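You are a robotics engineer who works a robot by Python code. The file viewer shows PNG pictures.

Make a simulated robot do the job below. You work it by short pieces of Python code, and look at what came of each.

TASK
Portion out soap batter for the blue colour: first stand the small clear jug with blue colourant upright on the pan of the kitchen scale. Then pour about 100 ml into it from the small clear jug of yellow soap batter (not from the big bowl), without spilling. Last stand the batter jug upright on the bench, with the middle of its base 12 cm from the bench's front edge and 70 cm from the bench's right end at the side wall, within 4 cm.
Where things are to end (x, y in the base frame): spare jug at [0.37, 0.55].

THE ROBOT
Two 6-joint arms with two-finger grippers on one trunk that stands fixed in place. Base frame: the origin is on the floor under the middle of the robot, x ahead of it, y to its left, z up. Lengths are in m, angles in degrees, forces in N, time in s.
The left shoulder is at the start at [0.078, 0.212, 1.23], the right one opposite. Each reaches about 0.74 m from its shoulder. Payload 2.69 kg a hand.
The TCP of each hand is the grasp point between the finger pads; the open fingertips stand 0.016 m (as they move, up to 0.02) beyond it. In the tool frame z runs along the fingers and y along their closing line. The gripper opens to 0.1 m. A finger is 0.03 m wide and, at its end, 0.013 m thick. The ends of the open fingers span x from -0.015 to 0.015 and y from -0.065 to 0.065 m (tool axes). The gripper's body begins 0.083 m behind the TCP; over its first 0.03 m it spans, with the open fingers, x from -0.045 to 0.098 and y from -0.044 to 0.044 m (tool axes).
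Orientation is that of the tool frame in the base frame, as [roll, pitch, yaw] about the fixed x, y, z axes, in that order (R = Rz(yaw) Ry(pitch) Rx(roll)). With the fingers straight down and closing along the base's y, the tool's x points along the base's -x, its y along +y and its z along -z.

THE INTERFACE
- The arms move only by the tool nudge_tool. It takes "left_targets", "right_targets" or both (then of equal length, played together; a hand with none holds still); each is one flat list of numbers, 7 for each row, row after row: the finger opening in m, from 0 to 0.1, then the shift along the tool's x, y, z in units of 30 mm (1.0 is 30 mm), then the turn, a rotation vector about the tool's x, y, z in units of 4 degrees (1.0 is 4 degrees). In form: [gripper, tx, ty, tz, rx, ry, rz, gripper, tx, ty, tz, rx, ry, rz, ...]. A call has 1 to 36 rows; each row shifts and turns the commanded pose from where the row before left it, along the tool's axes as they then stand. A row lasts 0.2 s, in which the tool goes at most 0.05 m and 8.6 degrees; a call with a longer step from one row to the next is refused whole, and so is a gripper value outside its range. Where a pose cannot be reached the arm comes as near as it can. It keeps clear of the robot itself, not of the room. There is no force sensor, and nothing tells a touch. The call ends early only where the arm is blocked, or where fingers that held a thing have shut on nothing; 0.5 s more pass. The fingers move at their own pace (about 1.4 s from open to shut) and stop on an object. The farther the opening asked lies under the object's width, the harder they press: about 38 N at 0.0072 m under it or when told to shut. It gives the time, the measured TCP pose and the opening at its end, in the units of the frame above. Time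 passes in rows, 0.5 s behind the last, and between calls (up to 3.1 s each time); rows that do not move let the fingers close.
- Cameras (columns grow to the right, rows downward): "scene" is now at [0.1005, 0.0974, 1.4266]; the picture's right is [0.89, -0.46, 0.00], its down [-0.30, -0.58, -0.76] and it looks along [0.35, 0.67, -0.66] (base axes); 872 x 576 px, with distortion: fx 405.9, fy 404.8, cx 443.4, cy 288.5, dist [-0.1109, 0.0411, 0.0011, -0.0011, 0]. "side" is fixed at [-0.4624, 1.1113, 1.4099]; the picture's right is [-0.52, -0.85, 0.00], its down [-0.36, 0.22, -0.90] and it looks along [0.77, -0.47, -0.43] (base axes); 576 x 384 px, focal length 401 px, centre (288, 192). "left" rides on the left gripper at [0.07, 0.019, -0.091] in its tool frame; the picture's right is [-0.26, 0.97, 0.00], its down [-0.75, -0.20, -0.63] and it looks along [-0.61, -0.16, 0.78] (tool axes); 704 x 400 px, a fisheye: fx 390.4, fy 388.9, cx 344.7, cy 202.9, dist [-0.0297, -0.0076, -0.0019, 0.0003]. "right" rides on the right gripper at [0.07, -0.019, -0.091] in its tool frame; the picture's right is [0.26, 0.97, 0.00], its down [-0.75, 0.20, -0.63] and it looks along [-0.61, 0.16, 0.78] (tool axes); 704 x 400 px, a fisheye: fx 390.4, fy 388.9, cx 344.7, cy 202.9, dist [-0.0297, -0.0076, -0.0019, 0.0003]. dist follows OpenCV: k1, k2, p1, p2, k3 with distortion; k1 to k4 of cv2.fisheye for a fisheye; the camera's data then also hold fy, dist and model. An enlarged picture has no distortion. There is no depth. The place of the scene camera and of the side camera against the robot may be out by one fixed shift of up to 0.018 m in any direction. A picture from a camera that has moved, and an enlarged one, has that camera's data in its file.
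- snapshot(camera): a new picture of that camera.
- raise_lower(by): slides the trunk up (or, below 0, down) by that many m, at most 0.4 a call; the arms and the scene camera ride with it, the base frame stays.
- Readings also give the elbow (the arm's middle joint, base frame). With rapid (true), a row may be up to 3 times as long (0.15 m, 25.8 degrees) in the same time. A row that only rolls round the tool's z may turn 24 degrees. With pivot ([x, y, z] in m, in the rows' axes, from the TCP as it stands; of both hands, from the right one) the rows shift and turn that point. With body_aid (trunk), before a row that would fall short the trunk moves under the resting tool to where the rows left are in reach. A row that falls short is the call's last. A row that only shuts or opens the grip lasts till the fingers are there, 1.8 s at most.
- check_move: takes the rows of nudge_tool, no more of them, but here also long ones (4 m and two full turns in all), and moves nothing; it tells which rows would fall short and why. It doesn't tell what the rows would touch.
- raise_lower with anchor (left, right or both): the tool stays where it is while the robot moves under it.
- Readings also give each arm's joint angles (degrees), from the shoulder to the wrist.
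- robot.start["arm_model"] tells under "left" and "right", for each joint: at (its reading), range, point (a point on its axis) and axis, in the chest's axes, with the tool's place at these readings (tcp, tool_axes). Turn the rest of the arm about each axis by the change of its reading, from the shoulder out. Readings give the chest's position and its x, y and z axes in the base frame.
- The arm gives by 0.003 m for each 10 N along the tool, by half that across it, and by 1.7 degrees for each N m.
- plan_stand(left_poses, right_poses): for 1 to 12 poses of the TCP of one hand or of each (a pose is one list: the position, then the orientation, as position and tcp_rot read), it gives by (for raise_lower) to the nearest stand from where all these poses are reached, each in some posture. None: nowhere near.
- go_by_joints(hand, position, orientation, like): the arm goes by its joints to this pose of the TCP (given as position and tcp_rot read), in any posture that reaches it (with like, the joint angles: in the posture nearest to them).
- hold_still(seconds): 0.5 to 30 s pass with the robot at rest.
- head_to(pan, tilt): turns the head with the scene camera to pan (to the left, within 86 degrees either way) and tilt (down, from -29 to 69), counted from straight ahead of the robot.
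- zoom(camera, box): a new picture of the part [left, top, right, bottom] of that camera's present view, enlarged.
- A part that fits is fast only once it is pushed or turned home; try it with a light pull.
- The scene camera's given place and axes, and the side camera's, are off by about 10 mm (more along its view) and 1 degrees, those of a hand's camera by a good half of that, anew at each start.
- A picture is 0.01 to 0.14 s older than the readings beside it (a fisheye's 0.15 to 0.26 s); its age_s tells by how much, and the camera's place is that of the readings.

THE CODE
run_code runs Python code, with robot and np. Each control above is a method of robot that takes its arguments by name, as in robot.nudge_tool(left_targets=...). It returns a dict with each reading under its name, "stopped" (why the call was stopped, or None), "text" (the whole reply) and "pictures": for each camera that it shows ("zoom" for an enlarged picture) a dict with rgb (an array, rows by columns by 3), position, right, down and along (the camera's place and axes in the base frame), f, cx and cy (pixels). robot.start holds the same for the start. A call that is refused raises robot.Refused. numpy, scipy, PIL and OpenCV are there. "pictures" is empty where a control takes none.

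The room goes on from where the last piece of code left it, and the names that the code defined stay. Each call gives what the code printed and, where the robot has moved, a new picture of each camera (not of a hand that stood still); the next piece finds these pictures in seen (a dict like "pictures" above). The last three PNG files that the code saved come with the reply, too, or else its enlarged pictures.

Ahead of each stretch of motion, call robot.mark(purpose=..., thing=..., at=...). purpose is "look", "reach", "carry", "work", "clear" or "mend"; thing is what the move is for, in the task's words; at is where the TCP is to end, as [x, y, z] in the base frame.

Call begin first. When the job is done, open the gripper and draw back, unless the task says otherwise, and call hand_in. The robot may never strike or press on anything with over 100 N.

Request:
begin()

```text
The code runs in /workdir/runs/start0.
clock: 0.0
left_position: [0.2441, 0.2929, 1.1936]
left_tcp_rot: [179.9, 0.0, 180.0]
left_gripper_width: 0.1001
left_joint angles: [23.5, 118.4, 0.0, 125.7, -53.4, 92.4, -142.2]
left_elbow: [0.0814, 0.4621, 1.3747]
right_position: [0.5252, 0.0443, 1.1942]
right_tcp_rot: [179.9, 0.0, -180.0]
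right_gripper_width: 0.1002
right_joint angles: [105.2, 0.7, 0.0, 17.4, -156.9, 115.2, -152.8]
right_elbow: [0.3457, -0.097, 1.322]
trunk travel left (down, up): [-0.786, 0.154]
chest position: [0.0012, 0.0003, 1.2296]
chest axes: [[1.0, 0.0004, -0.0001], [-0.0004, 1.0, -0.0002], [0.0001, 0.0002, 1.0]]
head pan, tilt: [62.6, 41.0]
at 0 s; pictures: scene, right, left, side
```

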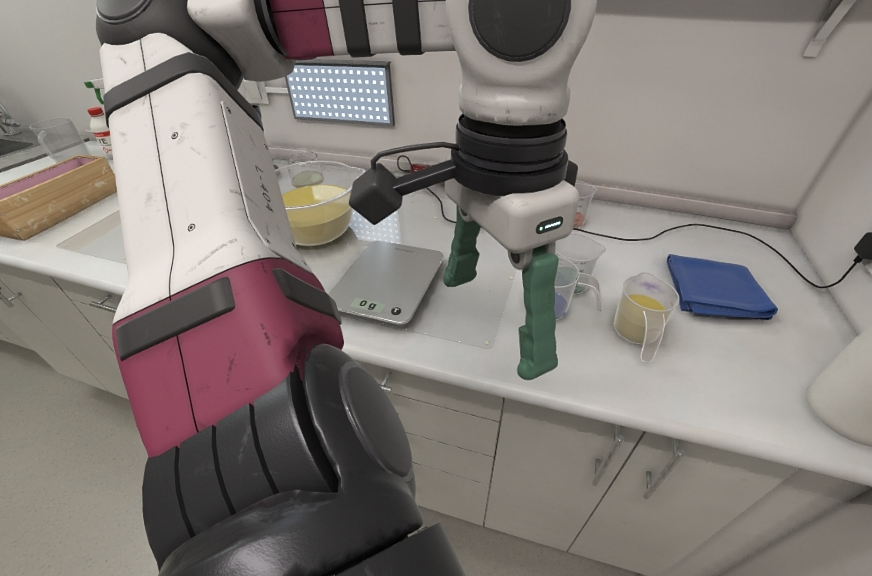

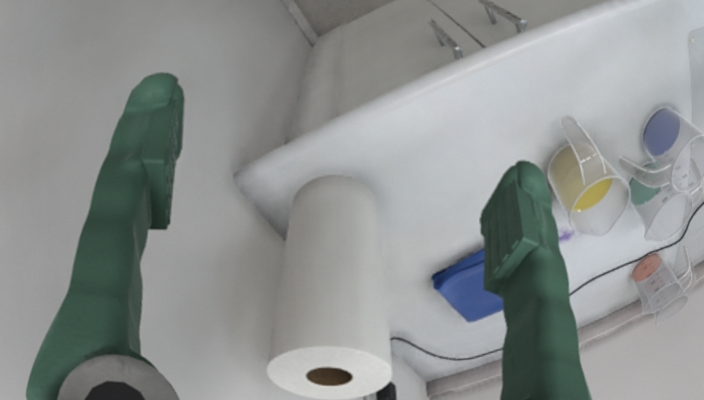

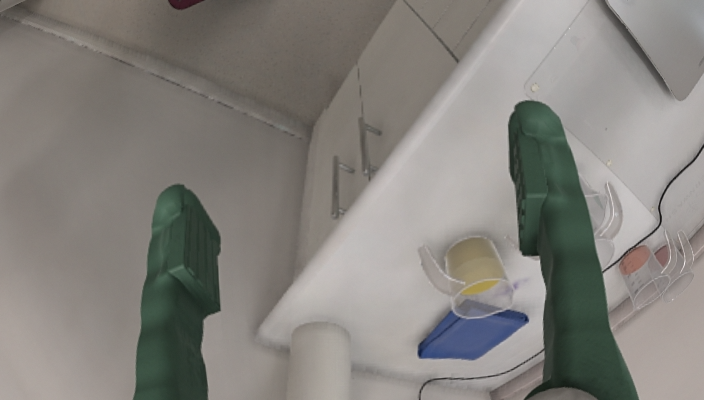

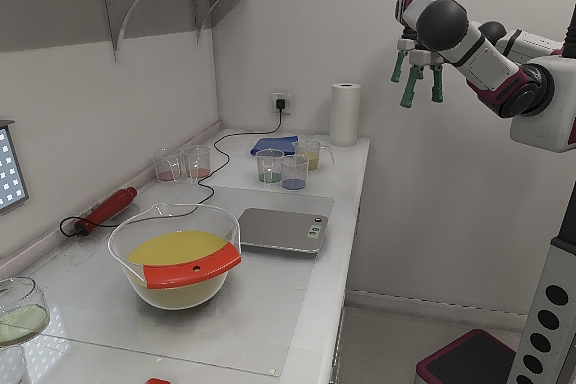

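```python
import json
s=robot.start
print(s.keys())
for k,v in s.items():
    if k!='pictures': print(k, v)
for c,p in s['pictures'].items():
    print(c,{k:(v if k!='rgb' else v.shape) for k,v in p.items()})
z1=robot.zoom(camera='side',box=[230,120,350,200])
z2=robot.zoom(camera='scene',box=[520,220,720,370])
z3=robot.zoom(camera='right',box=[524,80,704,260])
```

```text
dict_keys(['stopped', 'text', 'clock', 'left_position', 'left_tcp_rot', 'left_gripper_width', 'left_joint angles', 'left_elbow', 'right_position', 'right_tcp_rot', 'right_gripper_width', 'right_joint angles', 'right_elbow', 'trunk travel left (down, up)', 'chest position', 'chest axes', 'head pan, tilt', 'pictures', 'arm_model'])
stopped None
text clock: 0.0
left_position: [0.2441, 0.2929, 1.1936]
left_tcp_rot: [179.9, 0.0, 180.0]
left_gripper_width: 0.1001
left_joint angles: [23.5, 118.4, 0.0, 125.7, -53.4, 92.4, -142.2]
left_elbow: [0.0814, 0.4621, 1.3747]
right_position: [0.5252, 0.0443, 1.1942]
right_tcp_rot: [179.9, 0.0, -180.0]
right_gripper_width: 0.1002
right_joint angles: [105.2, 0.7, 0.0, 17.4, -156.9, 115.2, -152.8]
right_elbow: [0.3457, -0.097, 1.322]
trunk travel left (down, up): [-0.786, 0.154]
chest position: [0.0012, 0.0003, 1.2296]
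chest axes: [[1.0, 0.0004, -0.0001], [-0.0004, 1.0, -0.0002], [0.0001, 0.0002, 1.0]]
head pan, tilt: [62.6, 41.0]
clock 0.0
left_position [0.2441, 0.2929, 1.1936]
left_tcp_rot [179.9, 0.0, 180.0]
left_gripper_width 0.1001
left_joint angles [23.5, 118.4, 0.0, 125.7, -53.4, 92.4, -142.2]
left_elbow [0.0814, 0.4621, 1.3747]
right_position [0.5252, 0.0443, 1.1942]
right_tcp_rot [179.9, 0.0, -180.0]
right_gripper_width 0.1002
right_joint angles [105.2, 0.7, 0.0, 17.4, -156.9, 115.2, -152.8]
right_elbow [0.3457, -0.097, 1.322]
trunk travel left (down, up) [-0.786, 0.154]
chest position [0.0012, 0.0003, 1.2296]
chest axes [[1.0, 0.0004, -0.0001], [-0.0004, 1.0, -0.0002], [0.0001, 0.0002, 1.0]]
head pan, tilt [62.6, 41.0]
arm_model {'left': {'at': [23.55, 118.4, 0.0, 125.72, -53.35, 92.36, -142.19], 'range': [[-66.0, 170.0], [-23.0, 147.0], [0.0, 0.0], [2.0, 144.0], [-164.0, 164.0], [-115.0, 115.0], [-172.0, 172.0]], 'point': [[0.0698, 0.1478, 0.0001], [0.0774, 0.2116, 0.0016], [0.0707, 0.2879, 0.0413], [0.0803, 0.4627, 0.1445], [0.1528, 0.4345, 0.164], [0.2443, 0.2915, 0.1706], [0.2443, 0.2915, 0.1156]], 'axis': [[0.0, -0.9553, -0.2957], [0.9167, -0.1181, 0.3817], [0.0, 0.0, 0.0], [0.392, 0.4516, -0.8015], [-0.7896, 0.6122, -0.0412], [0.6128, 0.7903, 0.0002], [-0.0001, -0.0002, 1.0]], 'slides': [False, False, False, False, False, False, False], 'tcp': [0.2443, 0.2915, -0.0344], 'tool_axes': [[-1.0, -0.0004, -0.0001], [-0.0004, 1.0, 0.0002], [0.0001, 0.0002, -1.0]]}, 'right': {'at': [105.21, 0.73, 0.0, 17.4, -156.94, 115.16, -152.76], 'range': [[-66.0, 170.0], [-23.0, 147.0], [0.0, 0.0], [2.0, 144.0], [-164.0, 164.0], [-115.0, 115.0], [-172.0, 172.0]], 'point': [[0.0698, -0.1482, 0.0], [0.0881, -0.2054, 0.0229], [0.168, -0.1756, 0.0365], [0.3471, -0.0983, 0.0934], [0.4222, -0.0717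, 0.1025], [0.5249, 0.0452, 0.1706], [0.5249, 0.0452, 0.1156]], 'axis': [[0.0, -0.9554, 0.2953], [0.2625, -0.285, -0.9219], [0.0, 0.0, 0.0], [0.2734, -0.8943, 0.3543], [0.8045, 0.4145, 0.4254], [-0.4581, 0.8889, 0.0001], [0.0002, 0.0002, -1.0]], 'slides': [False, False, False, False, False, False, False], 'tcp': [0.5249, 0.0452, -0.0344], 'tool_axes': [[-1.0, -0.0004, -0.0002], [-0.0004, 1.0, 0.0002], [0.0002, 0.0002, -1.0]]}}
scene {'position': array([0.1005, 0.0974, 1.4266]), 'right': array([ 0.888 , -0.4598,  0.    ]), 'down': array([-0.3015, -0.5823, -0.755 ]), 'along': array([ 0.3471,  0.6705, -0.6557]), 'f': 405.9, 'cx': 443.4, 'cy': 288.5, 'fy': 404.8, 'dist': array([-0.1109,  0.0411,  0.0011, -0.0011,  0.    ]), 'model': 'radial', 'age_s': 0.112, 'rgb': (576, 872, 3)}
right {'position': array([0.4552, 0.0264, 1.2849]), 'right': array([-0.2574,  0.9663,  0.001 ]), 'down': array([0.7508, 0.1994, 0.6298]), 'along': array([ 0.6083,  0.1628, -0.7769]), 'f': 390.4, 'cx': 344.7, 'cy': 202.9, 'fy': 388.9, 'dist': array([-0.0297, -0.0076, -0.0019,  0.0003]), 'model': 'fisheye', 'age_s': 0.201, 'rgb': (400, 704, 3)}
left {'position': array([0.1778, 0.3091, 1.2848]), 'right': array([ 2.576e-01,  9.663e-01, -5.000e-04]), 'down': array([ 0.7503, -0.1997,  0.6302]), 'along': array([ 0.6089, -0.1627, -0.7764]), 'f': 390.4, 'cx': 344.7, 'cy': 202.9, 'fy': 388.9, 'dist': array([-0.0297, -0.0076, -0.0019,  0.0003]), 'model': 'fisheye', 'age_s': 0.245, 'rgb': (400, 704, 3)}
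side {'position': array([-0.4624,  1.1113,  1.4099]), 'right': array([-0.5241, -0.8517,  0.    ]), 'down': array([-0.3645,  0.2243, -0.9038]), 'along': array([ 0.7697, -0.4737, -0.4279]), 'f': 400.6, 'cx': 288.0, 'cy': 192.0, 'age_s': 0.121, 'rgb': (384, 576, 3)}
at 0 s; pictures: 002_zoom.png, 003_zoom.png, 004_zoom.png
```

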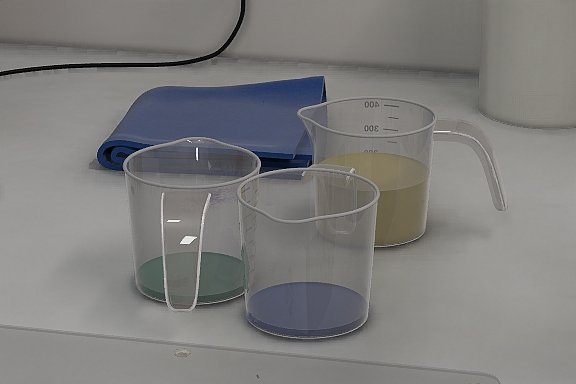

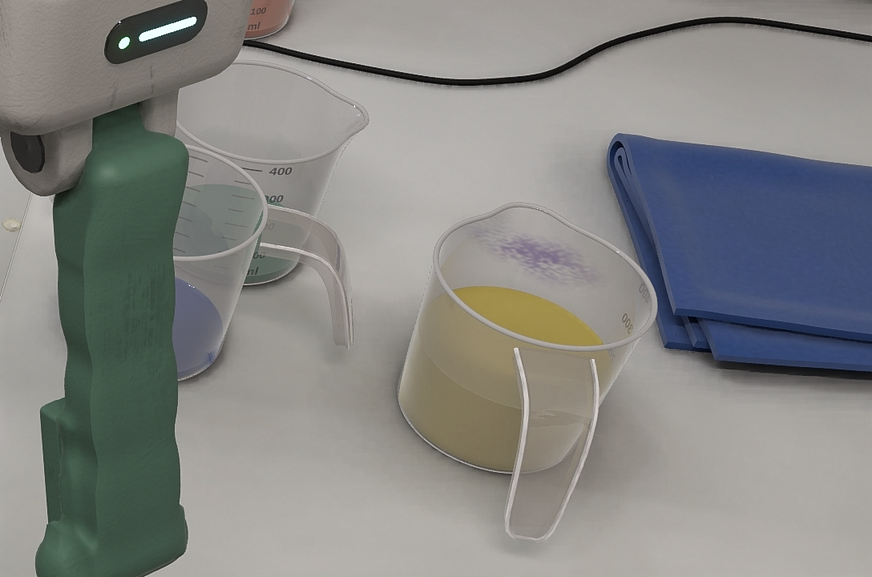

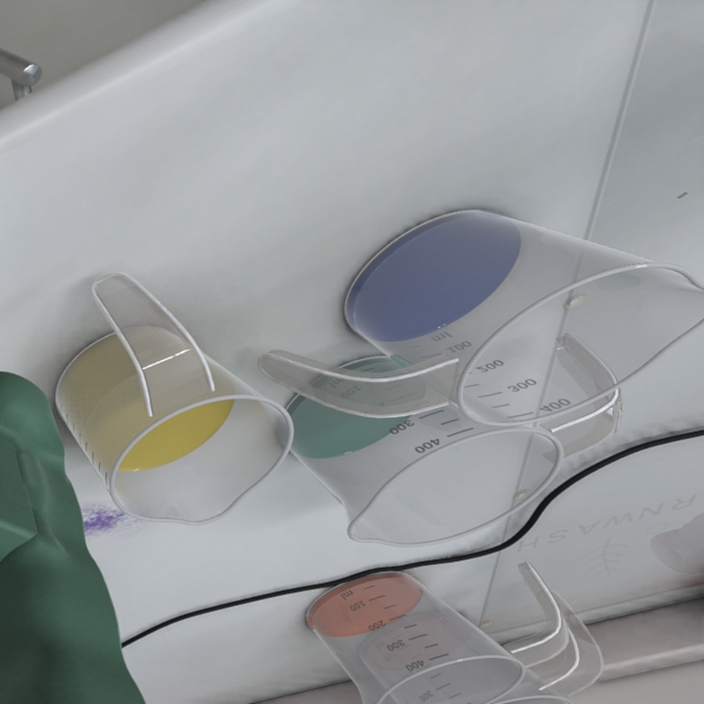

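```python
import cv2
from PIL import Image
from scipy.spatial.transform import Rotation as Rot
from scipy.optimize import least_squares
np.set_printoptions(precision=4,suppress=True,linewidth=160)
def camR(p): return np.array([p['right'],p['down'],p['along']],float)
def camK(p): return np.array([[p['f'],0,p['cx']],[0,p.get('fy',p['f']),p['cy']],[0,0,1.]])
def ray(p,u,v):
    K=camK(p); pt=np.array([[[u,v]]],float)
    m=p.get('model',None)
    if m=='fisheye': xy=cv2.fisheye.undistortPoints(pt,K,np.array(p['dist'],float)).ravel()
    elif m=='radial': xy=cv2.undistortPointsIter(pt,K,np.array(p['dist'],float),None,None,(3,100,1e-9)).ravel()
    else: xy=np.array([(u-K[0,2])/K[0,0],(v-K[1,2])/K[1,1]])
    d=camR(p).T@np.array([xy[0],xy[1],1.]); return np.array(p['position'],float),d/np.linalg.norm(d)
def proj(p,X):
    X=np.atleast_2d(np.array(X,float)); c=(X-np.array(p['position']))@camR(p).T
    K=camK(p); m=p.get('model',None)
    if m=='fisheye': return cv2.fisheye.projectPoints(c.reshape(-1,1,3),np.zeros(3),np.zeros(3),K,np.array(p['dist'],float))[0].reshape(-1,2)
    if m=='radial': return cv2.projectPoints(c,np.zeros(3),np.zeros(3),K,np.array(p['dist'],float))[0].reshape(-1,2)
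    return np.stack([K[0,0]*c[:,0]/c[:,2]+K[0,2],K[1,1]*c[:,1]/c[:,2]+K[1,2]],1)
def onz(p,u,v,z):
    o,d=ray(p,u,v); return o+d*(z-o[2])/d[2]
def tri(obs):
    A=np.zeros((3,3));b=np.zeros(3);L=[]
    for p,u,v in obs:
        o,d=ray(p,u,v);M=np.eye(3)-np.outer(d,d);A+=M;b+=M@o;L.append((o,M))
    X=np.linalg.solve(A,b); return X,[round(float(np.linalg.norm(M@(X-o))),4) for o,M in L]
def meta(p): return {k:(v if k!='rgb' else v.shape) for k,v in p.items()}
Z1=z1['pictures']['zoom'];Z2=z2['pictures']['zoom'];Z3=z3['pictures']['zoom']
for p in (Z1,Z2,Z3): print(meta(p))
S0=robot.start['pictures']
Z4=robot.zoom(camera='scene',box=[310,225,470,335])['pictures']['zoom']
Z5=robot.zoom(camera='side',box=[220,190,340,270])['pictures']['zoom']
Z6=robot.zoom(camera='left',box=[400,200,560,340])['pictures']['zoom']
```

```text
{'position': array([-0.4624,  1.1113,  1.4099]), 'right': array([-0.5241, -0.8517,  0.    ]), 'down': array([-0.3645,  0.2243, -0.9038]), 'along': array([ 0.7697, -0.4737, -0.4279]), 'f': 1923.0, 'cx': 278.4, 'cy': 345.6, 'age_s': 0.121, 'rgb': (384, 576, 3)}
{'position': array([0.1005, 0.0974, 1.4266]), 'right': array([ 0.888 , -0.4598,  0.    ]), 'down': array([-0.3015, -0.5823, -0.755 ]), 'along': array([ 0.3471,  0.6705, -0.6557]), 'f': 1478.7, 'cx': -235.2, 'cy': 264.5, 'age_s': 0.112, 'rgb': (577, 872, 3)}
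{'position': array([0.4552, 0.0264, 1.2849]), 'right': array([-0.2574,  0.9663,  0.001 ]), 'down': array([0.7508, 0.1994, 0.6298]), 'along': array([ 0.6083,  0.1628, -0.7769]), 'f': 690.8, 'cx': -345.5, 'cy': 453.1, 'age_s': 0.201, 'rgb': (704, 704, 3)}
at 0 s; pictures: 005_zoom.png, 006_zoom.png, 007_zoom.png
```

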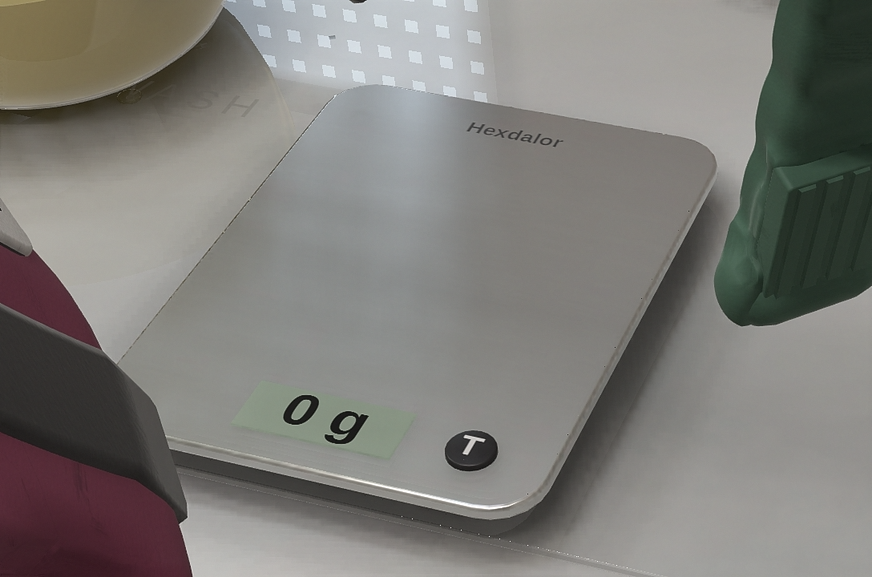

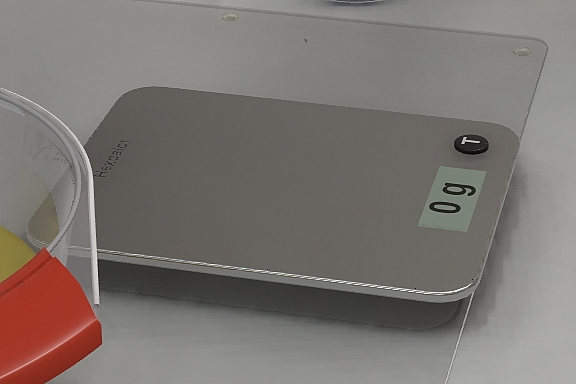

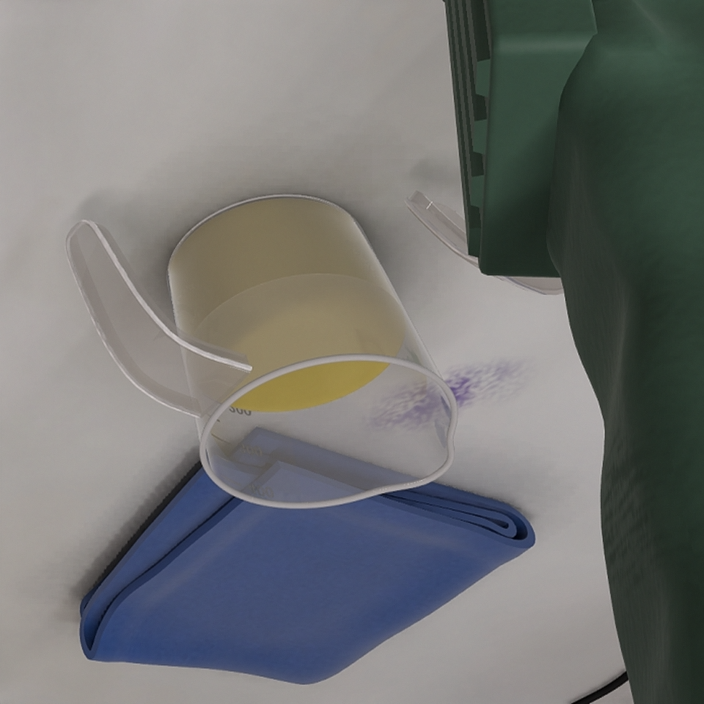

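```python
print('T',tri([(Z4,472,446),(Z5,471,143)]))
print('disp',tri([(Z4,417,411),(Z5,441,166)]),tri([(Z4,392,461),(Z5,486,171)]),tri([(Z4,232,425),(Z5,468,232)]),tri([(Z4,265,380),(Z5,418,226)]))
print('batter handle tip',tri([(Z1,503,208),(Z2,527,540),(Z3,108,276),(Z6,78,226)]))
print('batter spout',tri([(Z1,298,111),(Z2,517,203),(Z3,205,524),(Z6,447,475)]))
print('blue handle tip',tri([(Z2,342,347),(Z3,262,360),(Z6,412,197)]))
print('blue spout',tri([(Z1,290,221),(Z3,715,290)]))
print('bench corner',tri([(S0['side'],370,138),(S0['right'],236,178),(S0['left'],257,338)]))
print('dot',tri([(Z1,182,353),(Z2,11,225),(Z3,574,301),(Z5,230,17),(S0['left'],609,162)]))
print('dot2',tri([(S0['scene'],487,342),(Z5,521,52),(S0['left'],534,88)]))
Z7=robot.zoom(camera='left',box=[500,40,704,240])['pictures']['zoom']
Z8=robot.zoom(camera='scene',box=[420,240,620,390])['pictures']['zoom']
Z9=robot.zoom(camera='side',box=[130,70,400,250])['pictures']['zoom']
```

```text
T (array([0.2557, 0.589 , 0.9219]), [0.0108, 0.0108])
disp (array([0.2457, 0.6151, 0.9209]), [0.0108, 0.0108]) (array([0.2299, 0.5977, 0.9197]), [0.0102, 0.0102]) (array([0.1867, 0.6399, 0.9198]), [0.0103, 0.0103]) (array([0.2044, 0.657 , 0.9197]), [0.0103, 0.0103])
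batter handle tip (array([0.5541, 0.3067, 0.9244]), [0.016, 0.0155, 0.007, 0.0073])
batter spout (array([0.653 , 0.4187, 0.9881]), [0.0163, 0.0111, 0.0033, 0.0072])
blue handle tip (array([0.5718, 0.4267, 0.9334]), [0.0086, 0.0026, 0.0065])
blue spout (array([0.4631, 0.5381, 0.9834]), [0.0062, 0.0062])
bench corner (array([ 0.7536, -0.0318,  0.8964]), [0.013, 0.0026, 0.0133])
dot (array([0.4975, 0.5979, 0.9016]), [0.0117, 0.0152, 0.0096, 0.0117, 0.0055])
dot2 (array([0.3703, 0.4733, 0.8983]), [0.0105, 0.0144, 0.0065])
at 0 s; pictures: 008_zoom.png, 009_zoom.png, 010_zoom.png
```

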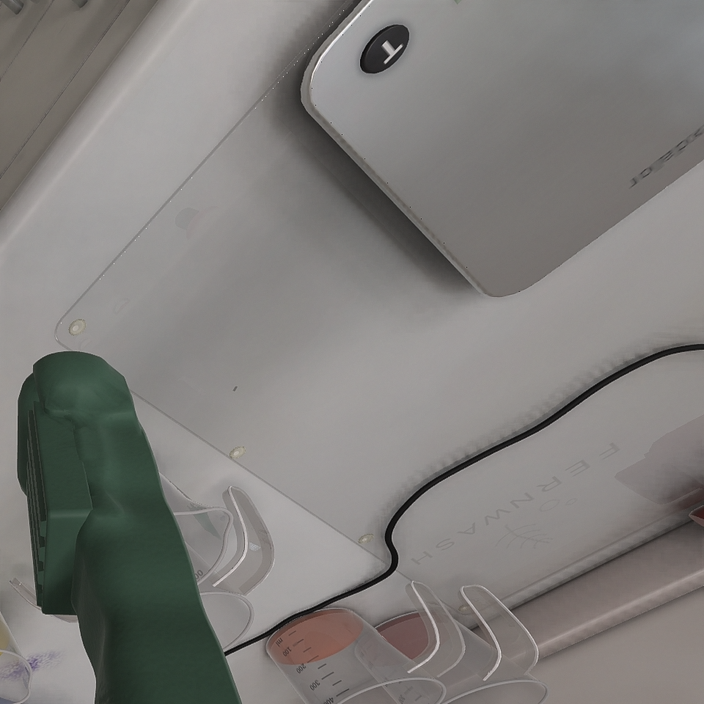

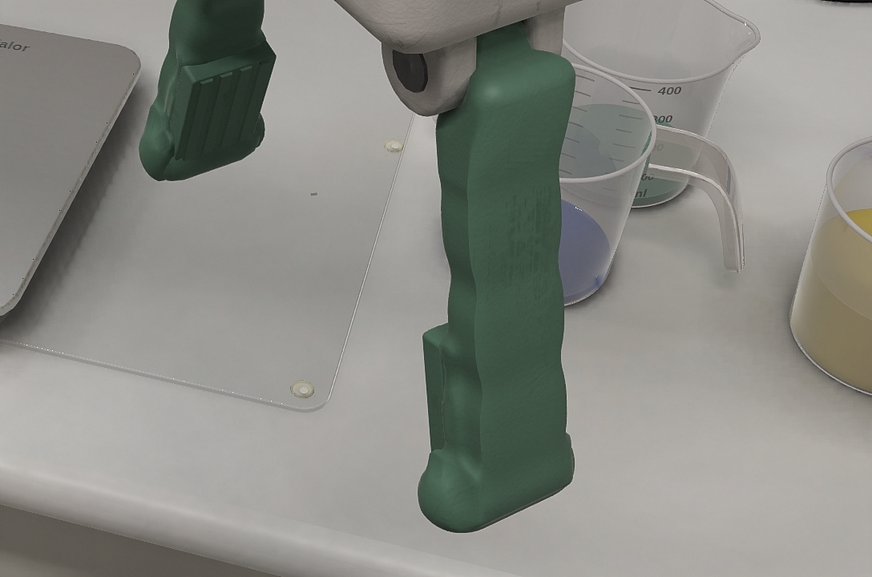

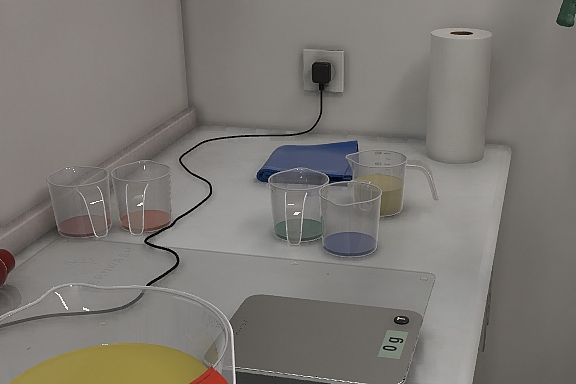

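```python
Z10=robot.zoom(camera='side',box=[370,30,490,110])['pictures']['zoom']
Z11=robot.zoom(camera='side',box=[265,75,385,155])['pictures']['zoom']
Z12=robot.zoom(camera='right',box=[220,160,460,400])['pictures']['zoom']
```

```text
at 0 s; pictures: 011_zoom.png, 012_zoom.png, 013_zoom.png
```

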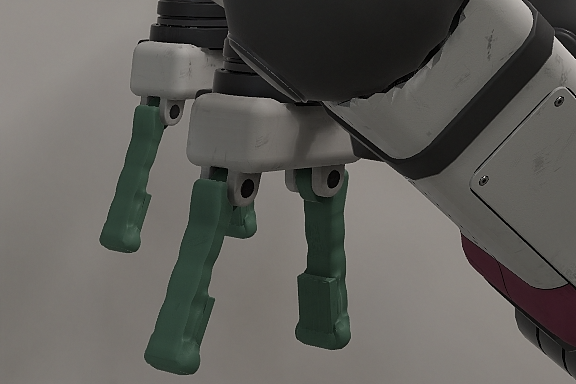

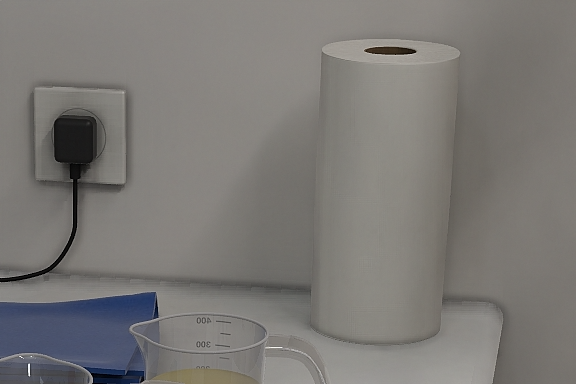

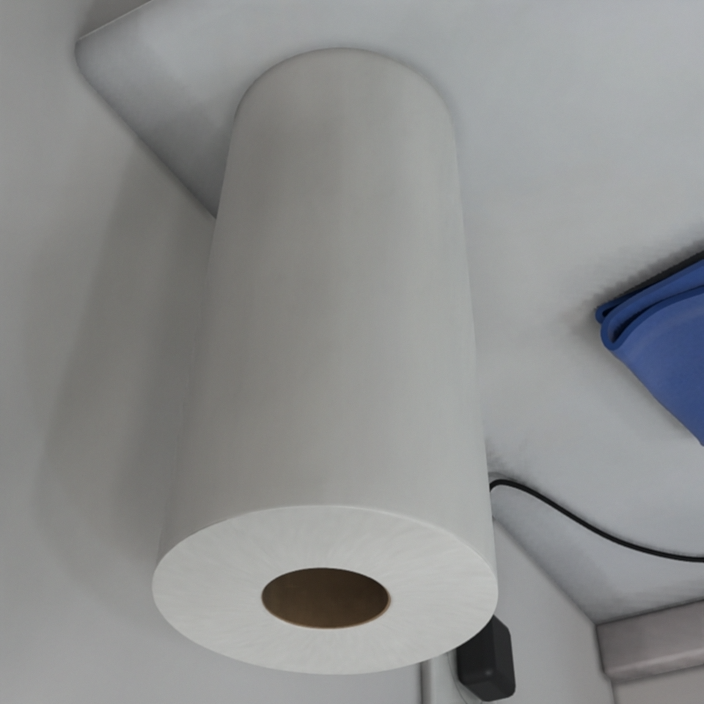

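```python
Z13=robot.zoom(camera='scene',box=[560,400,740,520])['pictures']['zoom']
Z14=robot.zoom(camera='right',box=[410,0,550,140])['pictures']['zoom']
Z15=robot.zoom(camera='left',box=[290,100,430,240])['pictures']['zoom']
```

```text
at 0 s; pictures: 014_zoom.png, 015_zoom.png, 016_zoom.png
```

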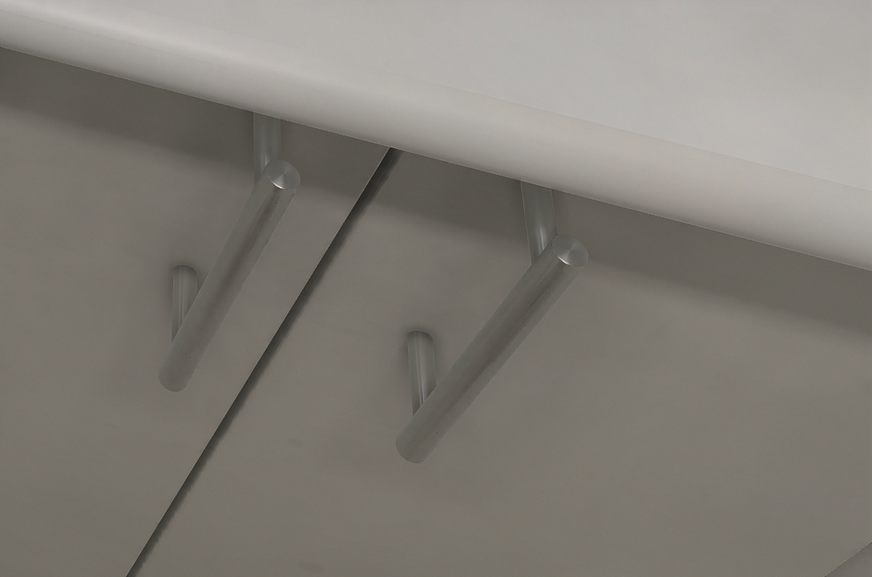

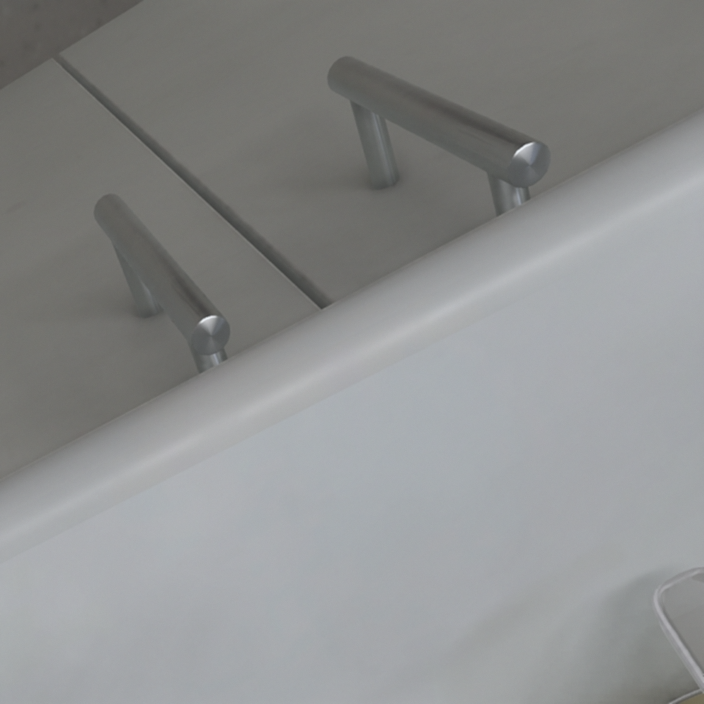

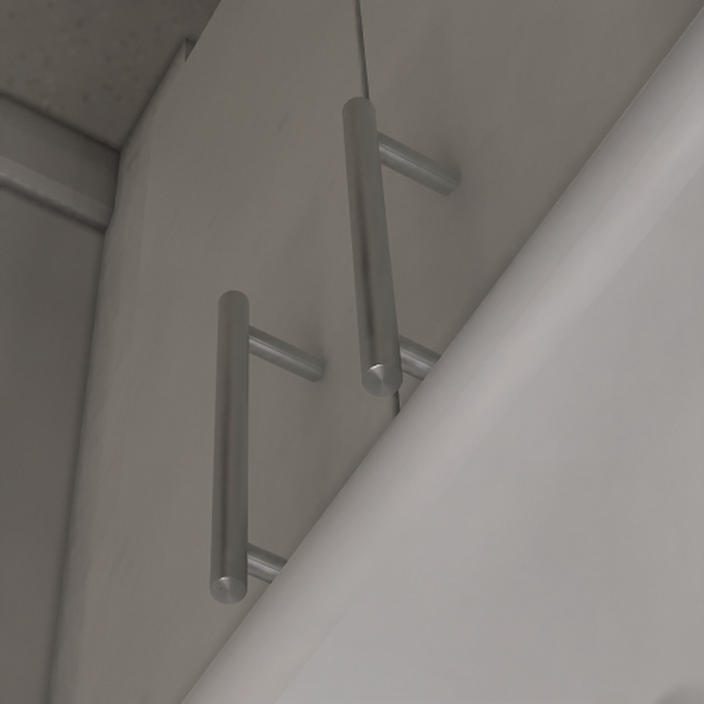

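```python
Z16=robot.zoom(camera='scene',box=[650,200,872,350])['pictures']['zoom']
Z17=robot.zoom(camera='right',box=[410,150,610,350])['pictures']['zoom']
Z18=robot.zoom(camera='left',box=[130,170,360,400])['pictures']['zoom']
```

```text
at 0 s; pictures: 017_zoom.png, 018_zoom.png, 019_zoom.png
```

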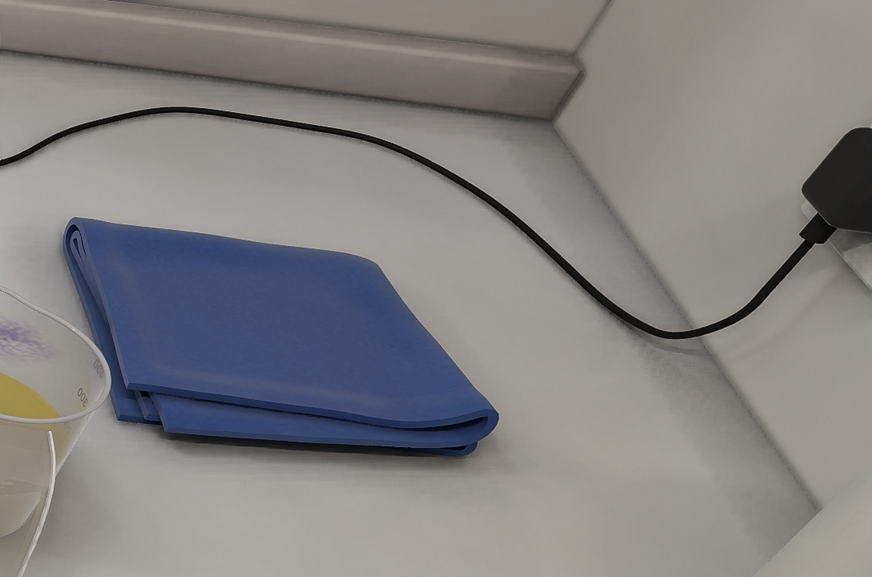

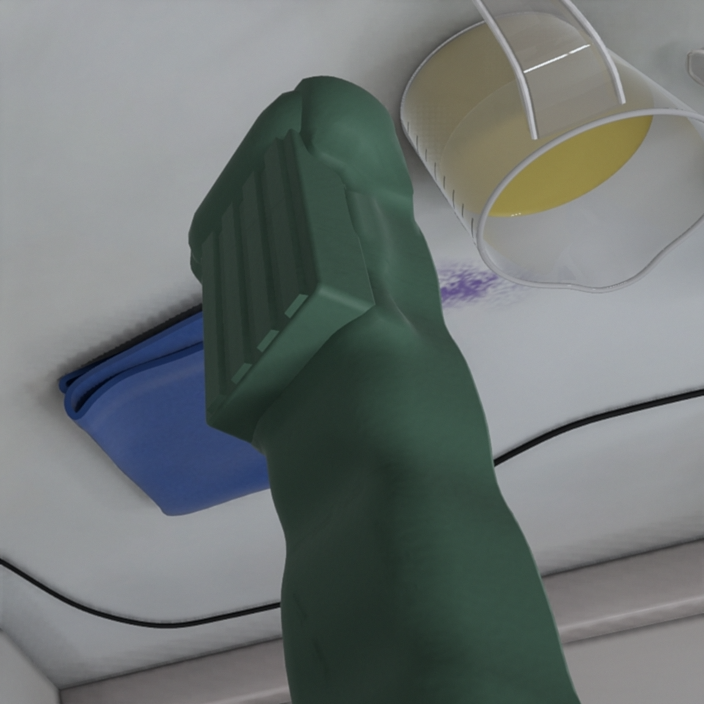

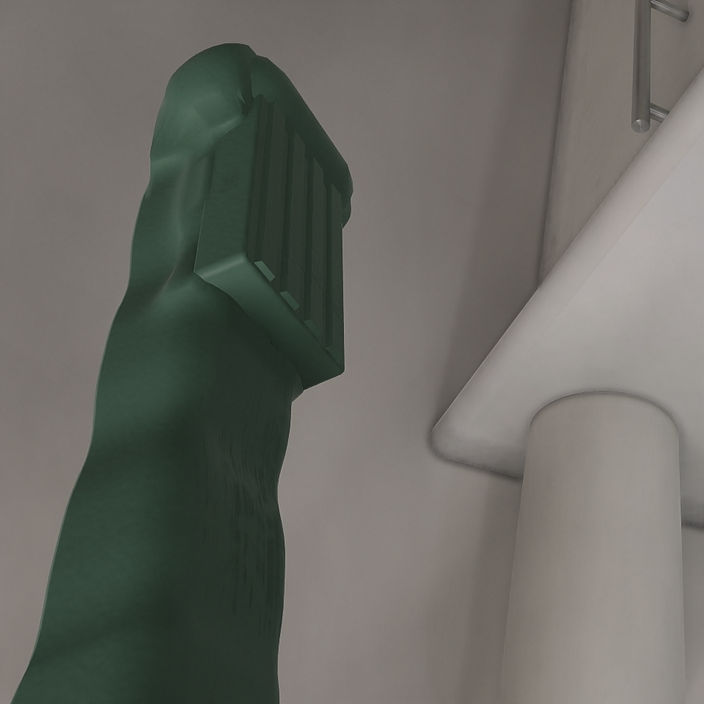

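```python
def Rm(rpy): return Rot.from_euler('xyz',rpy,degrees=True).as_matrix()
CAMS=['scene','side','left','right']
def corr(p,c):
    q=dict(p);R=camR(p)
    U,_,Vt=np.linalg.svd(R);R=U@Vt
    q['position']=np.array(p['position'])+R.T@c[:3]
    R2=(R.T@Rot.from_rotvec(c[3:]).as_matrix()).T
    q['right'],q['down'],q['along']=R2;return q
F={
'T':[('scene',Z4,472,446),('side',Z5,471,143),('left',Z7,385,49)],
'dot':[('side',Z1,182,353),('scene',Z8,394,146),('right',Z3,574,301),('left',Z7,237,453)],
'dot2':[('scene',Z8,302,388),('side',Z5,521,52),('left',Z7,77,327)],
'fleck':[('scene',Z8,313,194),('side',Z5,305,40),('left',Z7,235,389),('right',Z3,682,195)],
'dot3':[('left',Z7,365,539),('right',Z3,520,496)],
'H1':[('scene',Z13,281,176),('right',Z14,530,163),('left',Z15,381,380)],
'H2':[('scene',Z13,568,250),('right',Z14,210,334),('left',Z15,228,590)],
'roll':[('side',Z11,390,50.5),('right',Z12,326,599)],
'back':[('scene',Z16,553,121),('right',Z12,598,624),('side',Z9,197,126)],
'rail1':[('scene',Z2,516,350),('right',Z3,213,391),('left',Z6,250,368)],
'rail2':[('scene',Z2,594,360),('right',Z3,150,415)],
'cloth':[('scene',Z16,127,384),('left',Z6,277,461)],
'd1':[('scene',Z4,417,411),('side',Z5,441,166)],
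'd2':[('scene',Z4,392,461),('side',Z5,486,171)],
'd3':[('scene',Z4,232,425),('side',Z5,468,232)],
'd4':[('scene',Z4,265,380),('side',Z5,418,226)],
}
HB={'H1':[('scene',Z13,175,376),('right',Z14,346,76),('left',Z15,360,110)],'H2':[('scene',Z13,413,448),('right',Z14,110,211),('left',Z15,233,302)]}
st=robot.start
PL0=(np.array(st['left_position']),Rm(st['left_tcp_rot']));PR0=(np.array(st['right_position']),Rm(st['right_tcp_rot']))
PAD=[('left',Z18,247,256,PL0,1,-1),('left',Z18,344,372,PL0,-1,-1),('scene',Z8,191,82,PL0,1,1),('scene',Z8,275,52,PL0,-1,1),
     ('right',Z17,322,286,PR0,1,1),('right',Z17,208,423,PR0,-1,1),('side',Z10,298,275,PL0,-1,-1),('side',Z10,331,283,PL0,1,-1),
     ('left',Z6,490,35,PL0,1,1),('left',Z6,481,273,PL0,-1,1)]
names=list(F)
def unpack(x):
    C={c:x[6*i:6*i+6] for i,c in enumerate(CAMS)}
    P={n:x[28+3*i:31+3*i] for i,n in enumerate(names)}
    return C,x[24:27],x[27],P
def ang(p,u,v,X):
    o,d=ray(p,u,v);e=X-o;e/=np.linalg.norm(e);return np.cross(d,e)
def res(x,verbose=False):
    C,pad,L,P=unpack(x);r=[]
    for n in names:
        for c,p,u,v in F[n]:
            e=ang(corr(p,C[c]),u,v,P[n])/0.0012;r+=list(e)
            if verbose: print(n,c,round(np.linalg.norm(e),1),end='; ')
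    for n in HB:
        for c,p,u,v in HB[n]: r+=list(ang(corr(p,C[c]),u,v,P[n]-[0,0,L])/0.002)
    for c,p,u,v,(t,R),sx,sy in PAD:
        e=ang(corr(p,C[c]),u,v,t+R@(pad*[sx,sy,1]))/(0.004 if c!='side' else 0.0015);r+=list(e)
        if verbose: print('pad',c,round(np.linalg.norm(e),1),end='; ')
    for c in CAMS:
        s=1 if c in('scene','side') else 0.5
        r+=list(C[c][:3]/(0.01*s))+list(C[c][3:]/np.radians(0.8*s))
    r+=list((pad-[0.012,0.048,-0.015])/[0.003,0.004,0.006])
    r+=[(P['dot'][2]-P['dot2'][2])/0.0005,(P['dot'][2]-P['dot3'][2])/0.0005,(P['H1'][2]-P['H2'][2])/0.0005,(P['back'][2]-P['dot'][2])/0.003]
    return np.array(r)
x0=np.r_[np.zeros(24),0.012,0.048,-0.015,0.15,np.concatenate([tri([(p,u,v) for c,p,u,v in F[n]])[0] for n in names])]
sol=least_squares(res,x0,loss='soft_l1',x_scale=0.01)
res(sol.x,True);C,pad,L,P=unpack(sol.x);print()
for c in CAMS: print(c,C[c][:3],np.degrees(C[c][3:]))
print(pad,L)
cov=np.linalg.inv(sol.jac.T@sol.jac);sd=np.sqrt(np.diag(cov))
for i,n in enumerate(names): print(n,P[n],sd[28+3*i:31+3*i])
```

```text
T scene 0.5; T side 0.1; T left 0.3; dot side 0.3; dot scene 0.6; dot right 0.3; dot left 1.0; dot2 scene 0.3; dot2 side 0.4; dot2 left 0.3; fleck scene 0.9; fleck side 0.2; fleck left 0.4; fleck right 0.2; dot3 left 0.4; dot3 right 0.3; H1 scene 0.6; H1 right 0.2; H1 left 0.3; H2 scene 0.6; H2 right 0.7; H2 left 0.5; roll side 0.0; roll right 0.0; back scene 0.3; back right 0.1; back side 0.5; rail1 scene 1.1; rail1 right 0.6; rail1 left 0.1; rail2 scene 0.3; rail2 right 0.2; cloth scene 1.2; cloth left 0.8; d1 scene 0.3; d1 side 0.4; d2 scene 0.3; d2 side 0.4; d3 scene 0.0; d3 side 0.0; d4 scene 0.1; d4 side 0.1; pad left 0.7; pad left 0.4; pad scene 0.1; pad scene 0.4; pad right 0.3; pad right 0.4; pad side 0.4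; pad side 0.2; pad left 1.2; pad left 0.1; 
scene [0.0011 0.0043 0.0039] [ 0.3593 -1.0117  0.5173]
side [-0.0116  0.0033  0.0047] [ 0.6819 -0.1966  0.1902]
left [-0.0003 -0.0075 -0.0041] [-0.3664 -0.1621  0.738 ]
right [-0.0001  0.005   0.0049] [ 0.072  -0.3365 -0.2987]
[ 0.0112  0.046  -0.022 ] 0.1669080670394233
T [0.2536 0.6007 0.9274] [0.0027 0.0028 0.0053]
dot [0.5038 0.606  0.9018] [0.0033 0.003  0.0055]
dot2 [0.3682 0.4812 0.9017] [0.0026 0.002  0.0055]
fleck [0.4416 0.5885 0.9067] [0.003  0.0028 0.0054]
dot3 [0.6318 0.7342 0.9018] [0.0042 0.0043 0.0055]
H1 [0.485  0.2582 0.8317] [0.0025 0.0017 0.0051]
H2 [0.5513 0.1917 0.8317] [0.0025 0.0019 0.0052]
roll [0.7815 0.0983 1.1307] [0.0053 0.0021 0.0054]
back [1.2446 0.4365 0.899 ] [0.0105 0.0049 0.007 ]
rail1 [0.5819 0.3593 0.9814] [0.0024 0.0018 0.0049]
rail2 [0.6035 0.3383 0.9822] [0.0026 0.0022 0.005 ]
cloth [0.7321 0.3761 0.924 ] [0.006  0.0027 0.0063]
d1 [0.2436 0.6269 0.9267] [0.003  0.003  0.0053]
d2 [0.2279 0.6093 0.9253] [0.0029 0.0029 0.0053]
d3 [0.1845 0.6516 0.9259] [0.0031 0.0032 0.0053]
d4 [0.2019 0.6688 0.9259] [0.0032 0.0033 0.0053]
at 0 s; pictures: none, as the robot has not moved
```

```python
def cc(c,p): return corr(p,C[c])
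def fitcirc(obs,x0,fixz=None):
    def r(x):
        z=x[2] if fixz is None else fixz
        o=[]
        for c,p,pts in obs:
            q=cc(c,p)
            th=np.linspace(0,2*np.pi,721)
            uv=proj(q,np.c_[x[0]+x[3]*np.cos(th),x[1]+x[3]*np.sin(th),np.full_like(th,z)])
            for pt in pts:
                d=np.linalg.norm(uv[:-1]-pt,axis=1);i=d.argmin();t=uv[i+1]-uv[i-1 if i else -2];t/=np.linalg.norm(t)
                e=np.array(pt)-uv[i];o.append(t[0]*e[1]-t[1]*e[0])
        if fixz is not None:o.append(x[2]-fixz)
        return np.array(o)
    s=least_squares(r,x0,x_scale=0.01,diff_step=1e-4,loss='soft_l1');return s.x,round(float(np.sqrt(np.mean(s.fun**2))),2)
print('batter rim',fitcirc([('scene',Z2,[(436,258),(445,285),(470,312),(510,336),(560,347),(600,348),(635,336),(655,308),(645,278),(620,252)]),
 ('left',Z6,[(203,445),(215,413),(250,383),(300,363),(350,357),(400,362),(440,380),(215,478),(250,500),(300,506)]),
 ('right',Z3,[(110,490),(120,455),(150,420),(190,400),(230,394),(270,403),(291,430),(283,462)]),
 ('side',Z1,[(434,117),(420,131),(380,136),(340,131),(400,101),(365,97)])],[0.62,0.38,0.99,0.045]))
print('batter base',fitcirc([('scene',Z2,[(399,400),(410,428),(440,455),(480,470),(510,473)]),('side',Z1,[(425,228),(410,241),(385,246)]),('left',Z6,[(168,265),(185,233),(230,205),(290,195),(340,207)]),('right',Z17,[(401,110),(415,70),(450,37)])],[0.62,0.38,0.90,0.04]))
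print('blue rim',fitcirc([('side',Z1,[(238,193),(250,178),(280,170),(310,168),(350,173),(372,183),(379,195),(368,207),(345,214),(248,205)]),
 ('scene',Z2,[(190,148),(230,164),(258,190),(267,215),(255,240),(220,256),(180,259)]),
 ('right',Z3,[(458,400),(470,368),(500,335),(550,297),(600,273),(640,266),(480,420),(520,424),(570,408)])],[0.51,0.51,0.99,0.045]))
print('blue base',fitcirc([('side',Z1,[(247,315),(265,331),(305,339),(345,334),(367,318)]),('scene',Z2,[(180,380),(205,371),(220,352)]),('right',Z3,[(345,305),(360,268),(400,232),(450,211),(480,210)])],[0.51,0.51,0.90,0.04]))
print('green rim',fitcirc([('side',Z1,[(124,166),(135,179),(165,186),(200,187),(235,181),(259,165),(245,150),(140,151)]),
 ('scene',Z2,[(200,144),(240,161),(280,165),(320,156),(250,62),(290,67)]),
 ('right',Z3,[(562,455),(545,433),(500,428),(450,440),(410,465),(545,490),(500,522),(450,540)])],[0.58,0.56,0.99,0.045]))
def T3(l): return tri([(cc(c,p),u,v) for c,p,u,v in l])
print('batter handle tip',T3([('side',Z1,503,208),('scene',Z2,527,540),('right',Z3,108,276),('left',Z6,78,226)]))
print('batter spout',T3([('side',Z1,298,112),('scene',Z2,519,204),('right',Z3,205,523),('left',Z6,447,473)]))
print('blue handle tip',T3([('scene',Z2,342,347),('right',Z3,262,362),('left',Z6,412,197),('side',Z1,341,233)]))
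print('green spout',T3([('scene',Z2,367,116),('right',Z3,350,535),('side',Z1,195,139)]))
print('green handle tip',T3([('side',Z1,182,309),('right',Z3,562,340),('left',Z7,231,487)]))
print('blue spout',onz(cc('side',Z1),291,222,0.99))
print('blue rails',T3([('right',Z3,458,360),('scene',Z2,261,245)]),T3([('right',Z3,452,403),('scene',Z2,268,206)]))
for uv in [(340,92),(385,85),(690,137),(716,165),(550,480),(500,507),(170,440),(120,360)]: 
    X=onz(cc('scene',Z4),*uv,0.926);print(X,(X[0]-X[1])/2**.5,(X[0]+X[1])/2**.5)
for uv in [(120,97),(150,87),(500,123),(520,140),(478,280),(445,293),(60,247)]: 
    X=onz(cc('side',Z5),*uv,0.926);print(X,(X[0]-X[1])/2**.5,(X[0]+X[1])/2**.5)
Z19=robot.zoom(camera='side',box=[280,132,345,176])['pictures']['zoom']
Z20=robot.zoom(camera='right',box=[600,90,704,200])['pictures']['zoom']
```

```text
batter rim (array([0.623 , 0.3829, 0.9853, 0.0448]), 1.98)
batter base (array([0.6222, 0.3825, 0.9012, 0.0392]), 1.21)
blue rim (array([0.5146, 0.5058, 0.9857, 0.0446]), 1.32)
blue base (array([0.5148, 0.5057, 0.9011, 0.0395]), 1.03)
green rim (array([0.6009, 0.5424, 0.9856, 0.0456]), 1.64)
batter handle tip (array([0.5589, 0.3117, 0.9215]), [0.0017, 0.002, 0.0019, 0.0002])
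batter spout (array([0.6596, 0.4247, 0.9847]), [0.0017, 0.0029, 0.0028, 0.0015])
blue handle tip (array([0.5795, 0.4365, 0.9206]), [0.0027, 0.002, 0.0018, 0.0018])
green spout (array([0.6467, 0.5139, 0.9847]), [0.0007, 0.0006, 0.0002])
green handle tip (array([0.5215, 0.5948, 0.9219]), [0.001, 0.0006, 0.0015])
blue spout [0.4657 0.5492 0.99  ]
blue rails (array([0.5338, 0.4623, 0.982 ]), [0.0006, 0.0006]) (array([0.5544, 0.4815, 0.9839]), [0.0007, 0.0007])
[0.286 0.83  0.926] -0.3846451244488955 0.7891416945517842
[0.3046 0.8259 0.926 ] -0.36858630739915144 0.7993795418658819
[0.4013 0.7303 0.926 ] -0.23263044160513177 0.8002203568693661
[0.4019 0.708  0.926 ] -0.21647555666741355 0.7848564702124804
[0.2714 0.5746 0.926 ] -0.2143369683970644 0.5982150390351092
[0.2517 0.5707 0.926 ] -0.22556192775622932 0.581483707427684
[0.1633 0.6543 0.926 ] -0.34719326232642944 0.5781195117467158
[0.1589 0.704  0.926 ] -0.3854893270317737 0.6101592422505425
[0.3992 0.7308 0.926 ] -0.2344613303021592 0.7990775782087268
[0.4013 0.7116 0.926 ] -0.2193619143601727 0.786936520349262
[0.2656 0.5735 0.926 ] -0.21773464788783523 0.5932986129248488
[0.2449 0.5758 0.926 ] -0.2339919541734974 0.5803011631868046
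[0.1476 0.6722 0.926 ] -0.37092241185532215 0.579714260857062
[0.1467 0.6911 0.926 ] -0.38494952162349155 0.5924615633377466
[0.2749 0.8226 0.926 ] -0.38729608080650035 0.7760310834817805
at 0 s; pictures: 020_zoom.png, 021_zoom.png
```

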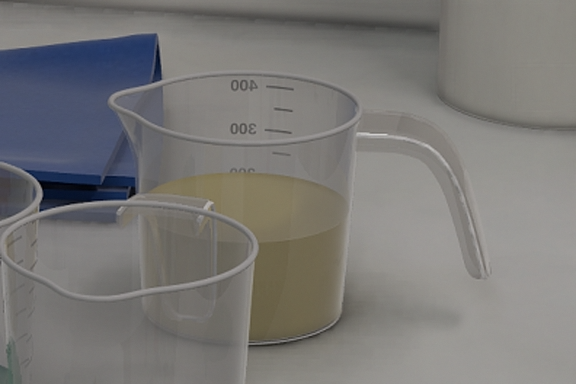

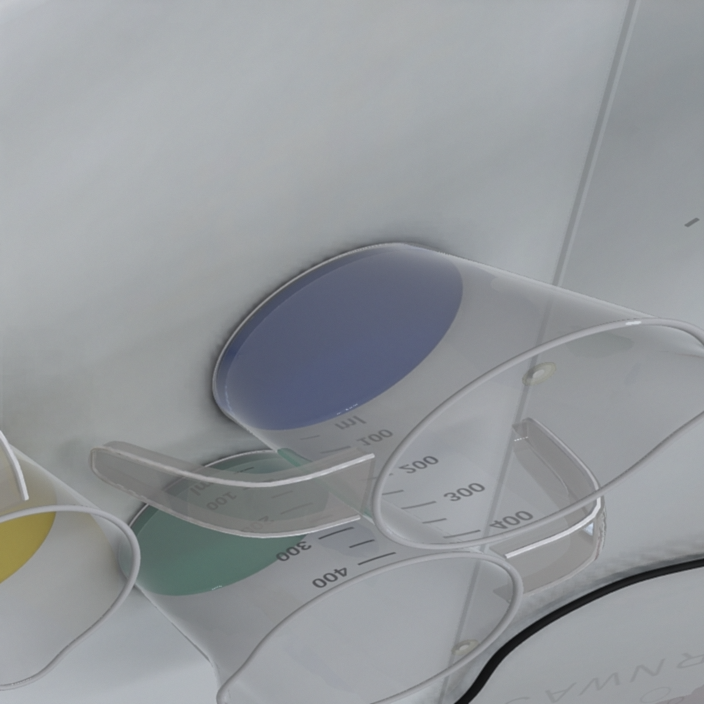

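```python
BZ=0.9005
BAT=np.array([0.6227,0.3827,BZ]);BATaz=48.2
BLU=np.array([0.5147,0.5058,BZ]);BLUaz=132.5
GRN=np.array([0.6009,0.5424,BZ]);GRNaz=-33
def Rz(a): return Rot.from_euler('z',a,degrees=True).as_matrix()
def Ry(a): return Rot.from_euler('y',a,degrees=True).as_matrix()
def Rx(a): return Rot.from_euler('x',a,degrees=True).as_matrix()
def onplane(q,u,v,o0,n):
    o,d=ray(q,u,v);return o+d*((o0-o)@n)/(d@n)
Rb=Rz(BATaz)
from scipy.interpolate import splprep,splev
def curve(pts,n=300):
    pts=np.array(pts,float);tck,u=splprep(pts.T,s=0,k=min(3,len(pts)-1));return np.array(splev(np.linspace(0,1,n),tck)).T
def tricurve(a,b):
    qa=cc(a[0],a[1]);qb=cc(b[0],b[1]);cb=curve(b[2]);out=[]
    for pt in a[2]:
        best=min(((tri([(qa,*pt),(qb,*x)])) for x in cb),key=lambda t:t[1][0]);out.append(best)
    return out
railZ6=[(250,368),(215,358),(185,342),(160,320),(135,288),(110,252),(90,223)]
railZ3=[(213,391),(203,368),(192,345),(170,315),(145,292),(122,276)]
railZ2=[(516,350),(522,380),(525,410),(521,450),(513,490),(507,530)]
railZ19=[(358,134),(385,135),(410,140),(430,150),(445,170),(460,205),(475,245),(486,272)]
for X,e in tricurve(('left',Z6,railZ6),('scene',Z2,railZ2)): print(Rb.T@(X-BAT),e)
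print()
for X,e in tricurve(('side',Z19,railZ19),('scene',Z2,railZ2)): print(Rb.T@(X-BAT),e)
print()
for uv in railZ19+[(358,150),(400,152),(420,160),(435,178),(450,215),(468,270)]: print(Rb.T@(onplane(cc('side',Z19),*uv,BAT+Rb[:,1]*0.013,Rb[:,1])-BAT))
print()
for X,e in tricurve(('right',Z3,[(150,415),(146,390),(136,362),(118,330),(95,292)]),('scene',Z2,[(594,360),(597,395),(592,430),(578,475),(550,533)])): print(Rb.T@(X-BAT),e)
AM=robot.start['arm_model']['left']
def fk(q,chest=None,full=False):
    R=np.eye(3);t=np.zeros(3);pts=[]
    for i in range(7):
        p=np.array(AM['point'][i]);pts.append(R@p+t)
        if i==2: continue
        a=np.array(AM['axis'][i]);a=a/np.linalg.norm(a)
        Ri=Rot.from_rotvec(a*np.radians(q[i]-AM['at'][i])).as_matrix()
        t=t+R@(p-Ri@p);R=R@Ri
    ch=np.array([0.0012,0.0003,1.2296]) if chest is None else np.array(chest)
    Rt=R@np.array(AM['tool_axes']).T;pt=R@np.array(AM['tcp'])+t+ch
    return (pt,Rt,np.array(pts)+ch) if full else (pt,Rt)
IDX=[0,1,3,4,5,6];LO=np.array([r[0] for r in AM['range']]);HI=np.array([r[1] for r in AM['range']])
def ik(p,R,q0,chest=None,lim=True):
    def r(x):
        q=np.zeros(7);q[IDX]=x;pt,Rt=fk(q,chest)
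        return np.r_[(pt-p)*100,Rot.from_matrix(Rt.T@R).as_rotvec()*20]
    x0=np.array(q0,float)[IDX]
    s=least_squares(r,np.clip(x0,LO[IDX]+.01,HI[IDX]-.01),bounds=(LO[IDX],HI[IDX])) if lim else least_squares(r,x0)
    q=np.zeros(7);q[IDX]=s.x;return q,float(np.linalg.norm(s.fun))
print(fk(AM['at']))
```

```text
[-0.0439  0.0142  0.0797] [0.0004, 0.0004]
[-0.0602  0.0151  0.0822] [0.0, 0.0]
[-0.0703  0.0133  0.0774] [0.0, 0.0]
[-0.0774  0.0115  0.0688] [0.0001, 0.0001]
[-0.0841  0.0102  0.0554] [0.0, 0.0]
[-0.0911  0.0094  0.0402] [0.0001, 0.0001]
[-0.0957  0.0075  0.0256] [0.0, 0.0]

[-0.0447  0.0144  0.0802] [0.0002, 0.0002]
[-0.055   0.0145  0.0806] [0.0, 0.0]
[-0.0645  0.0137  0.0789] [0.0001, 0.0001]
[-0.0722  0.0125  0.0749] [0.0, 0.0]
[-0.0782  0.0111  0.0667] [0.0001, 0.0001]
[-0.0844  0.0098  0.0524] [0.0001, 0.0001]
[-0.0908  0.0087  0.036 ] [0.0, 0.0]
[-0.0955  0.0073  0.0246] [0.0, 0.0]

[-0.0445  0.013   0.0799]
[-0.0548  0.013   0.0801]
[-0.0645  0.013   0.0786]
[-0.0723  0.013   0.075 ]
[-0.0783  0.013   0.0673]
[-0.0846  0.013   0.0535]
[-0.0911  0.013   0.0375]
[-0.0958  0.013   0.0267]
[-0.0447  0.013   0.0735]
[-0.0608  0.013   0.0736]
[-0.0686  0.013   0.0708]
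[-0.0746  0.013   0.0639]
[-0.081   0.013   0.0492]
[-0.0888  0.013   0.0271]

[-0.0461 -0.0153  0.0817] [0.0001, 0.0001]
[-0.064  -0.0141  0.0811] [0.0, 0.0]
[-0.0779 -0.0128  0.0735] [0.0, 0.0]
[-0.0882 -0.0115  0.0567] [0.0001, 0.0001]
[-0.0963 -0.0086  0.0289] [0.0, 0.0]
(array([0.2455, 0.2918, 1.1952]), array([[-1.    , -0.0004,  0.0001],
       [-0.0004,  1.    ,  0.0002],
       [-0.0001,  0.0002, -1.    ]]))
at 0 s; pictures: none, as the robot has not moved
```

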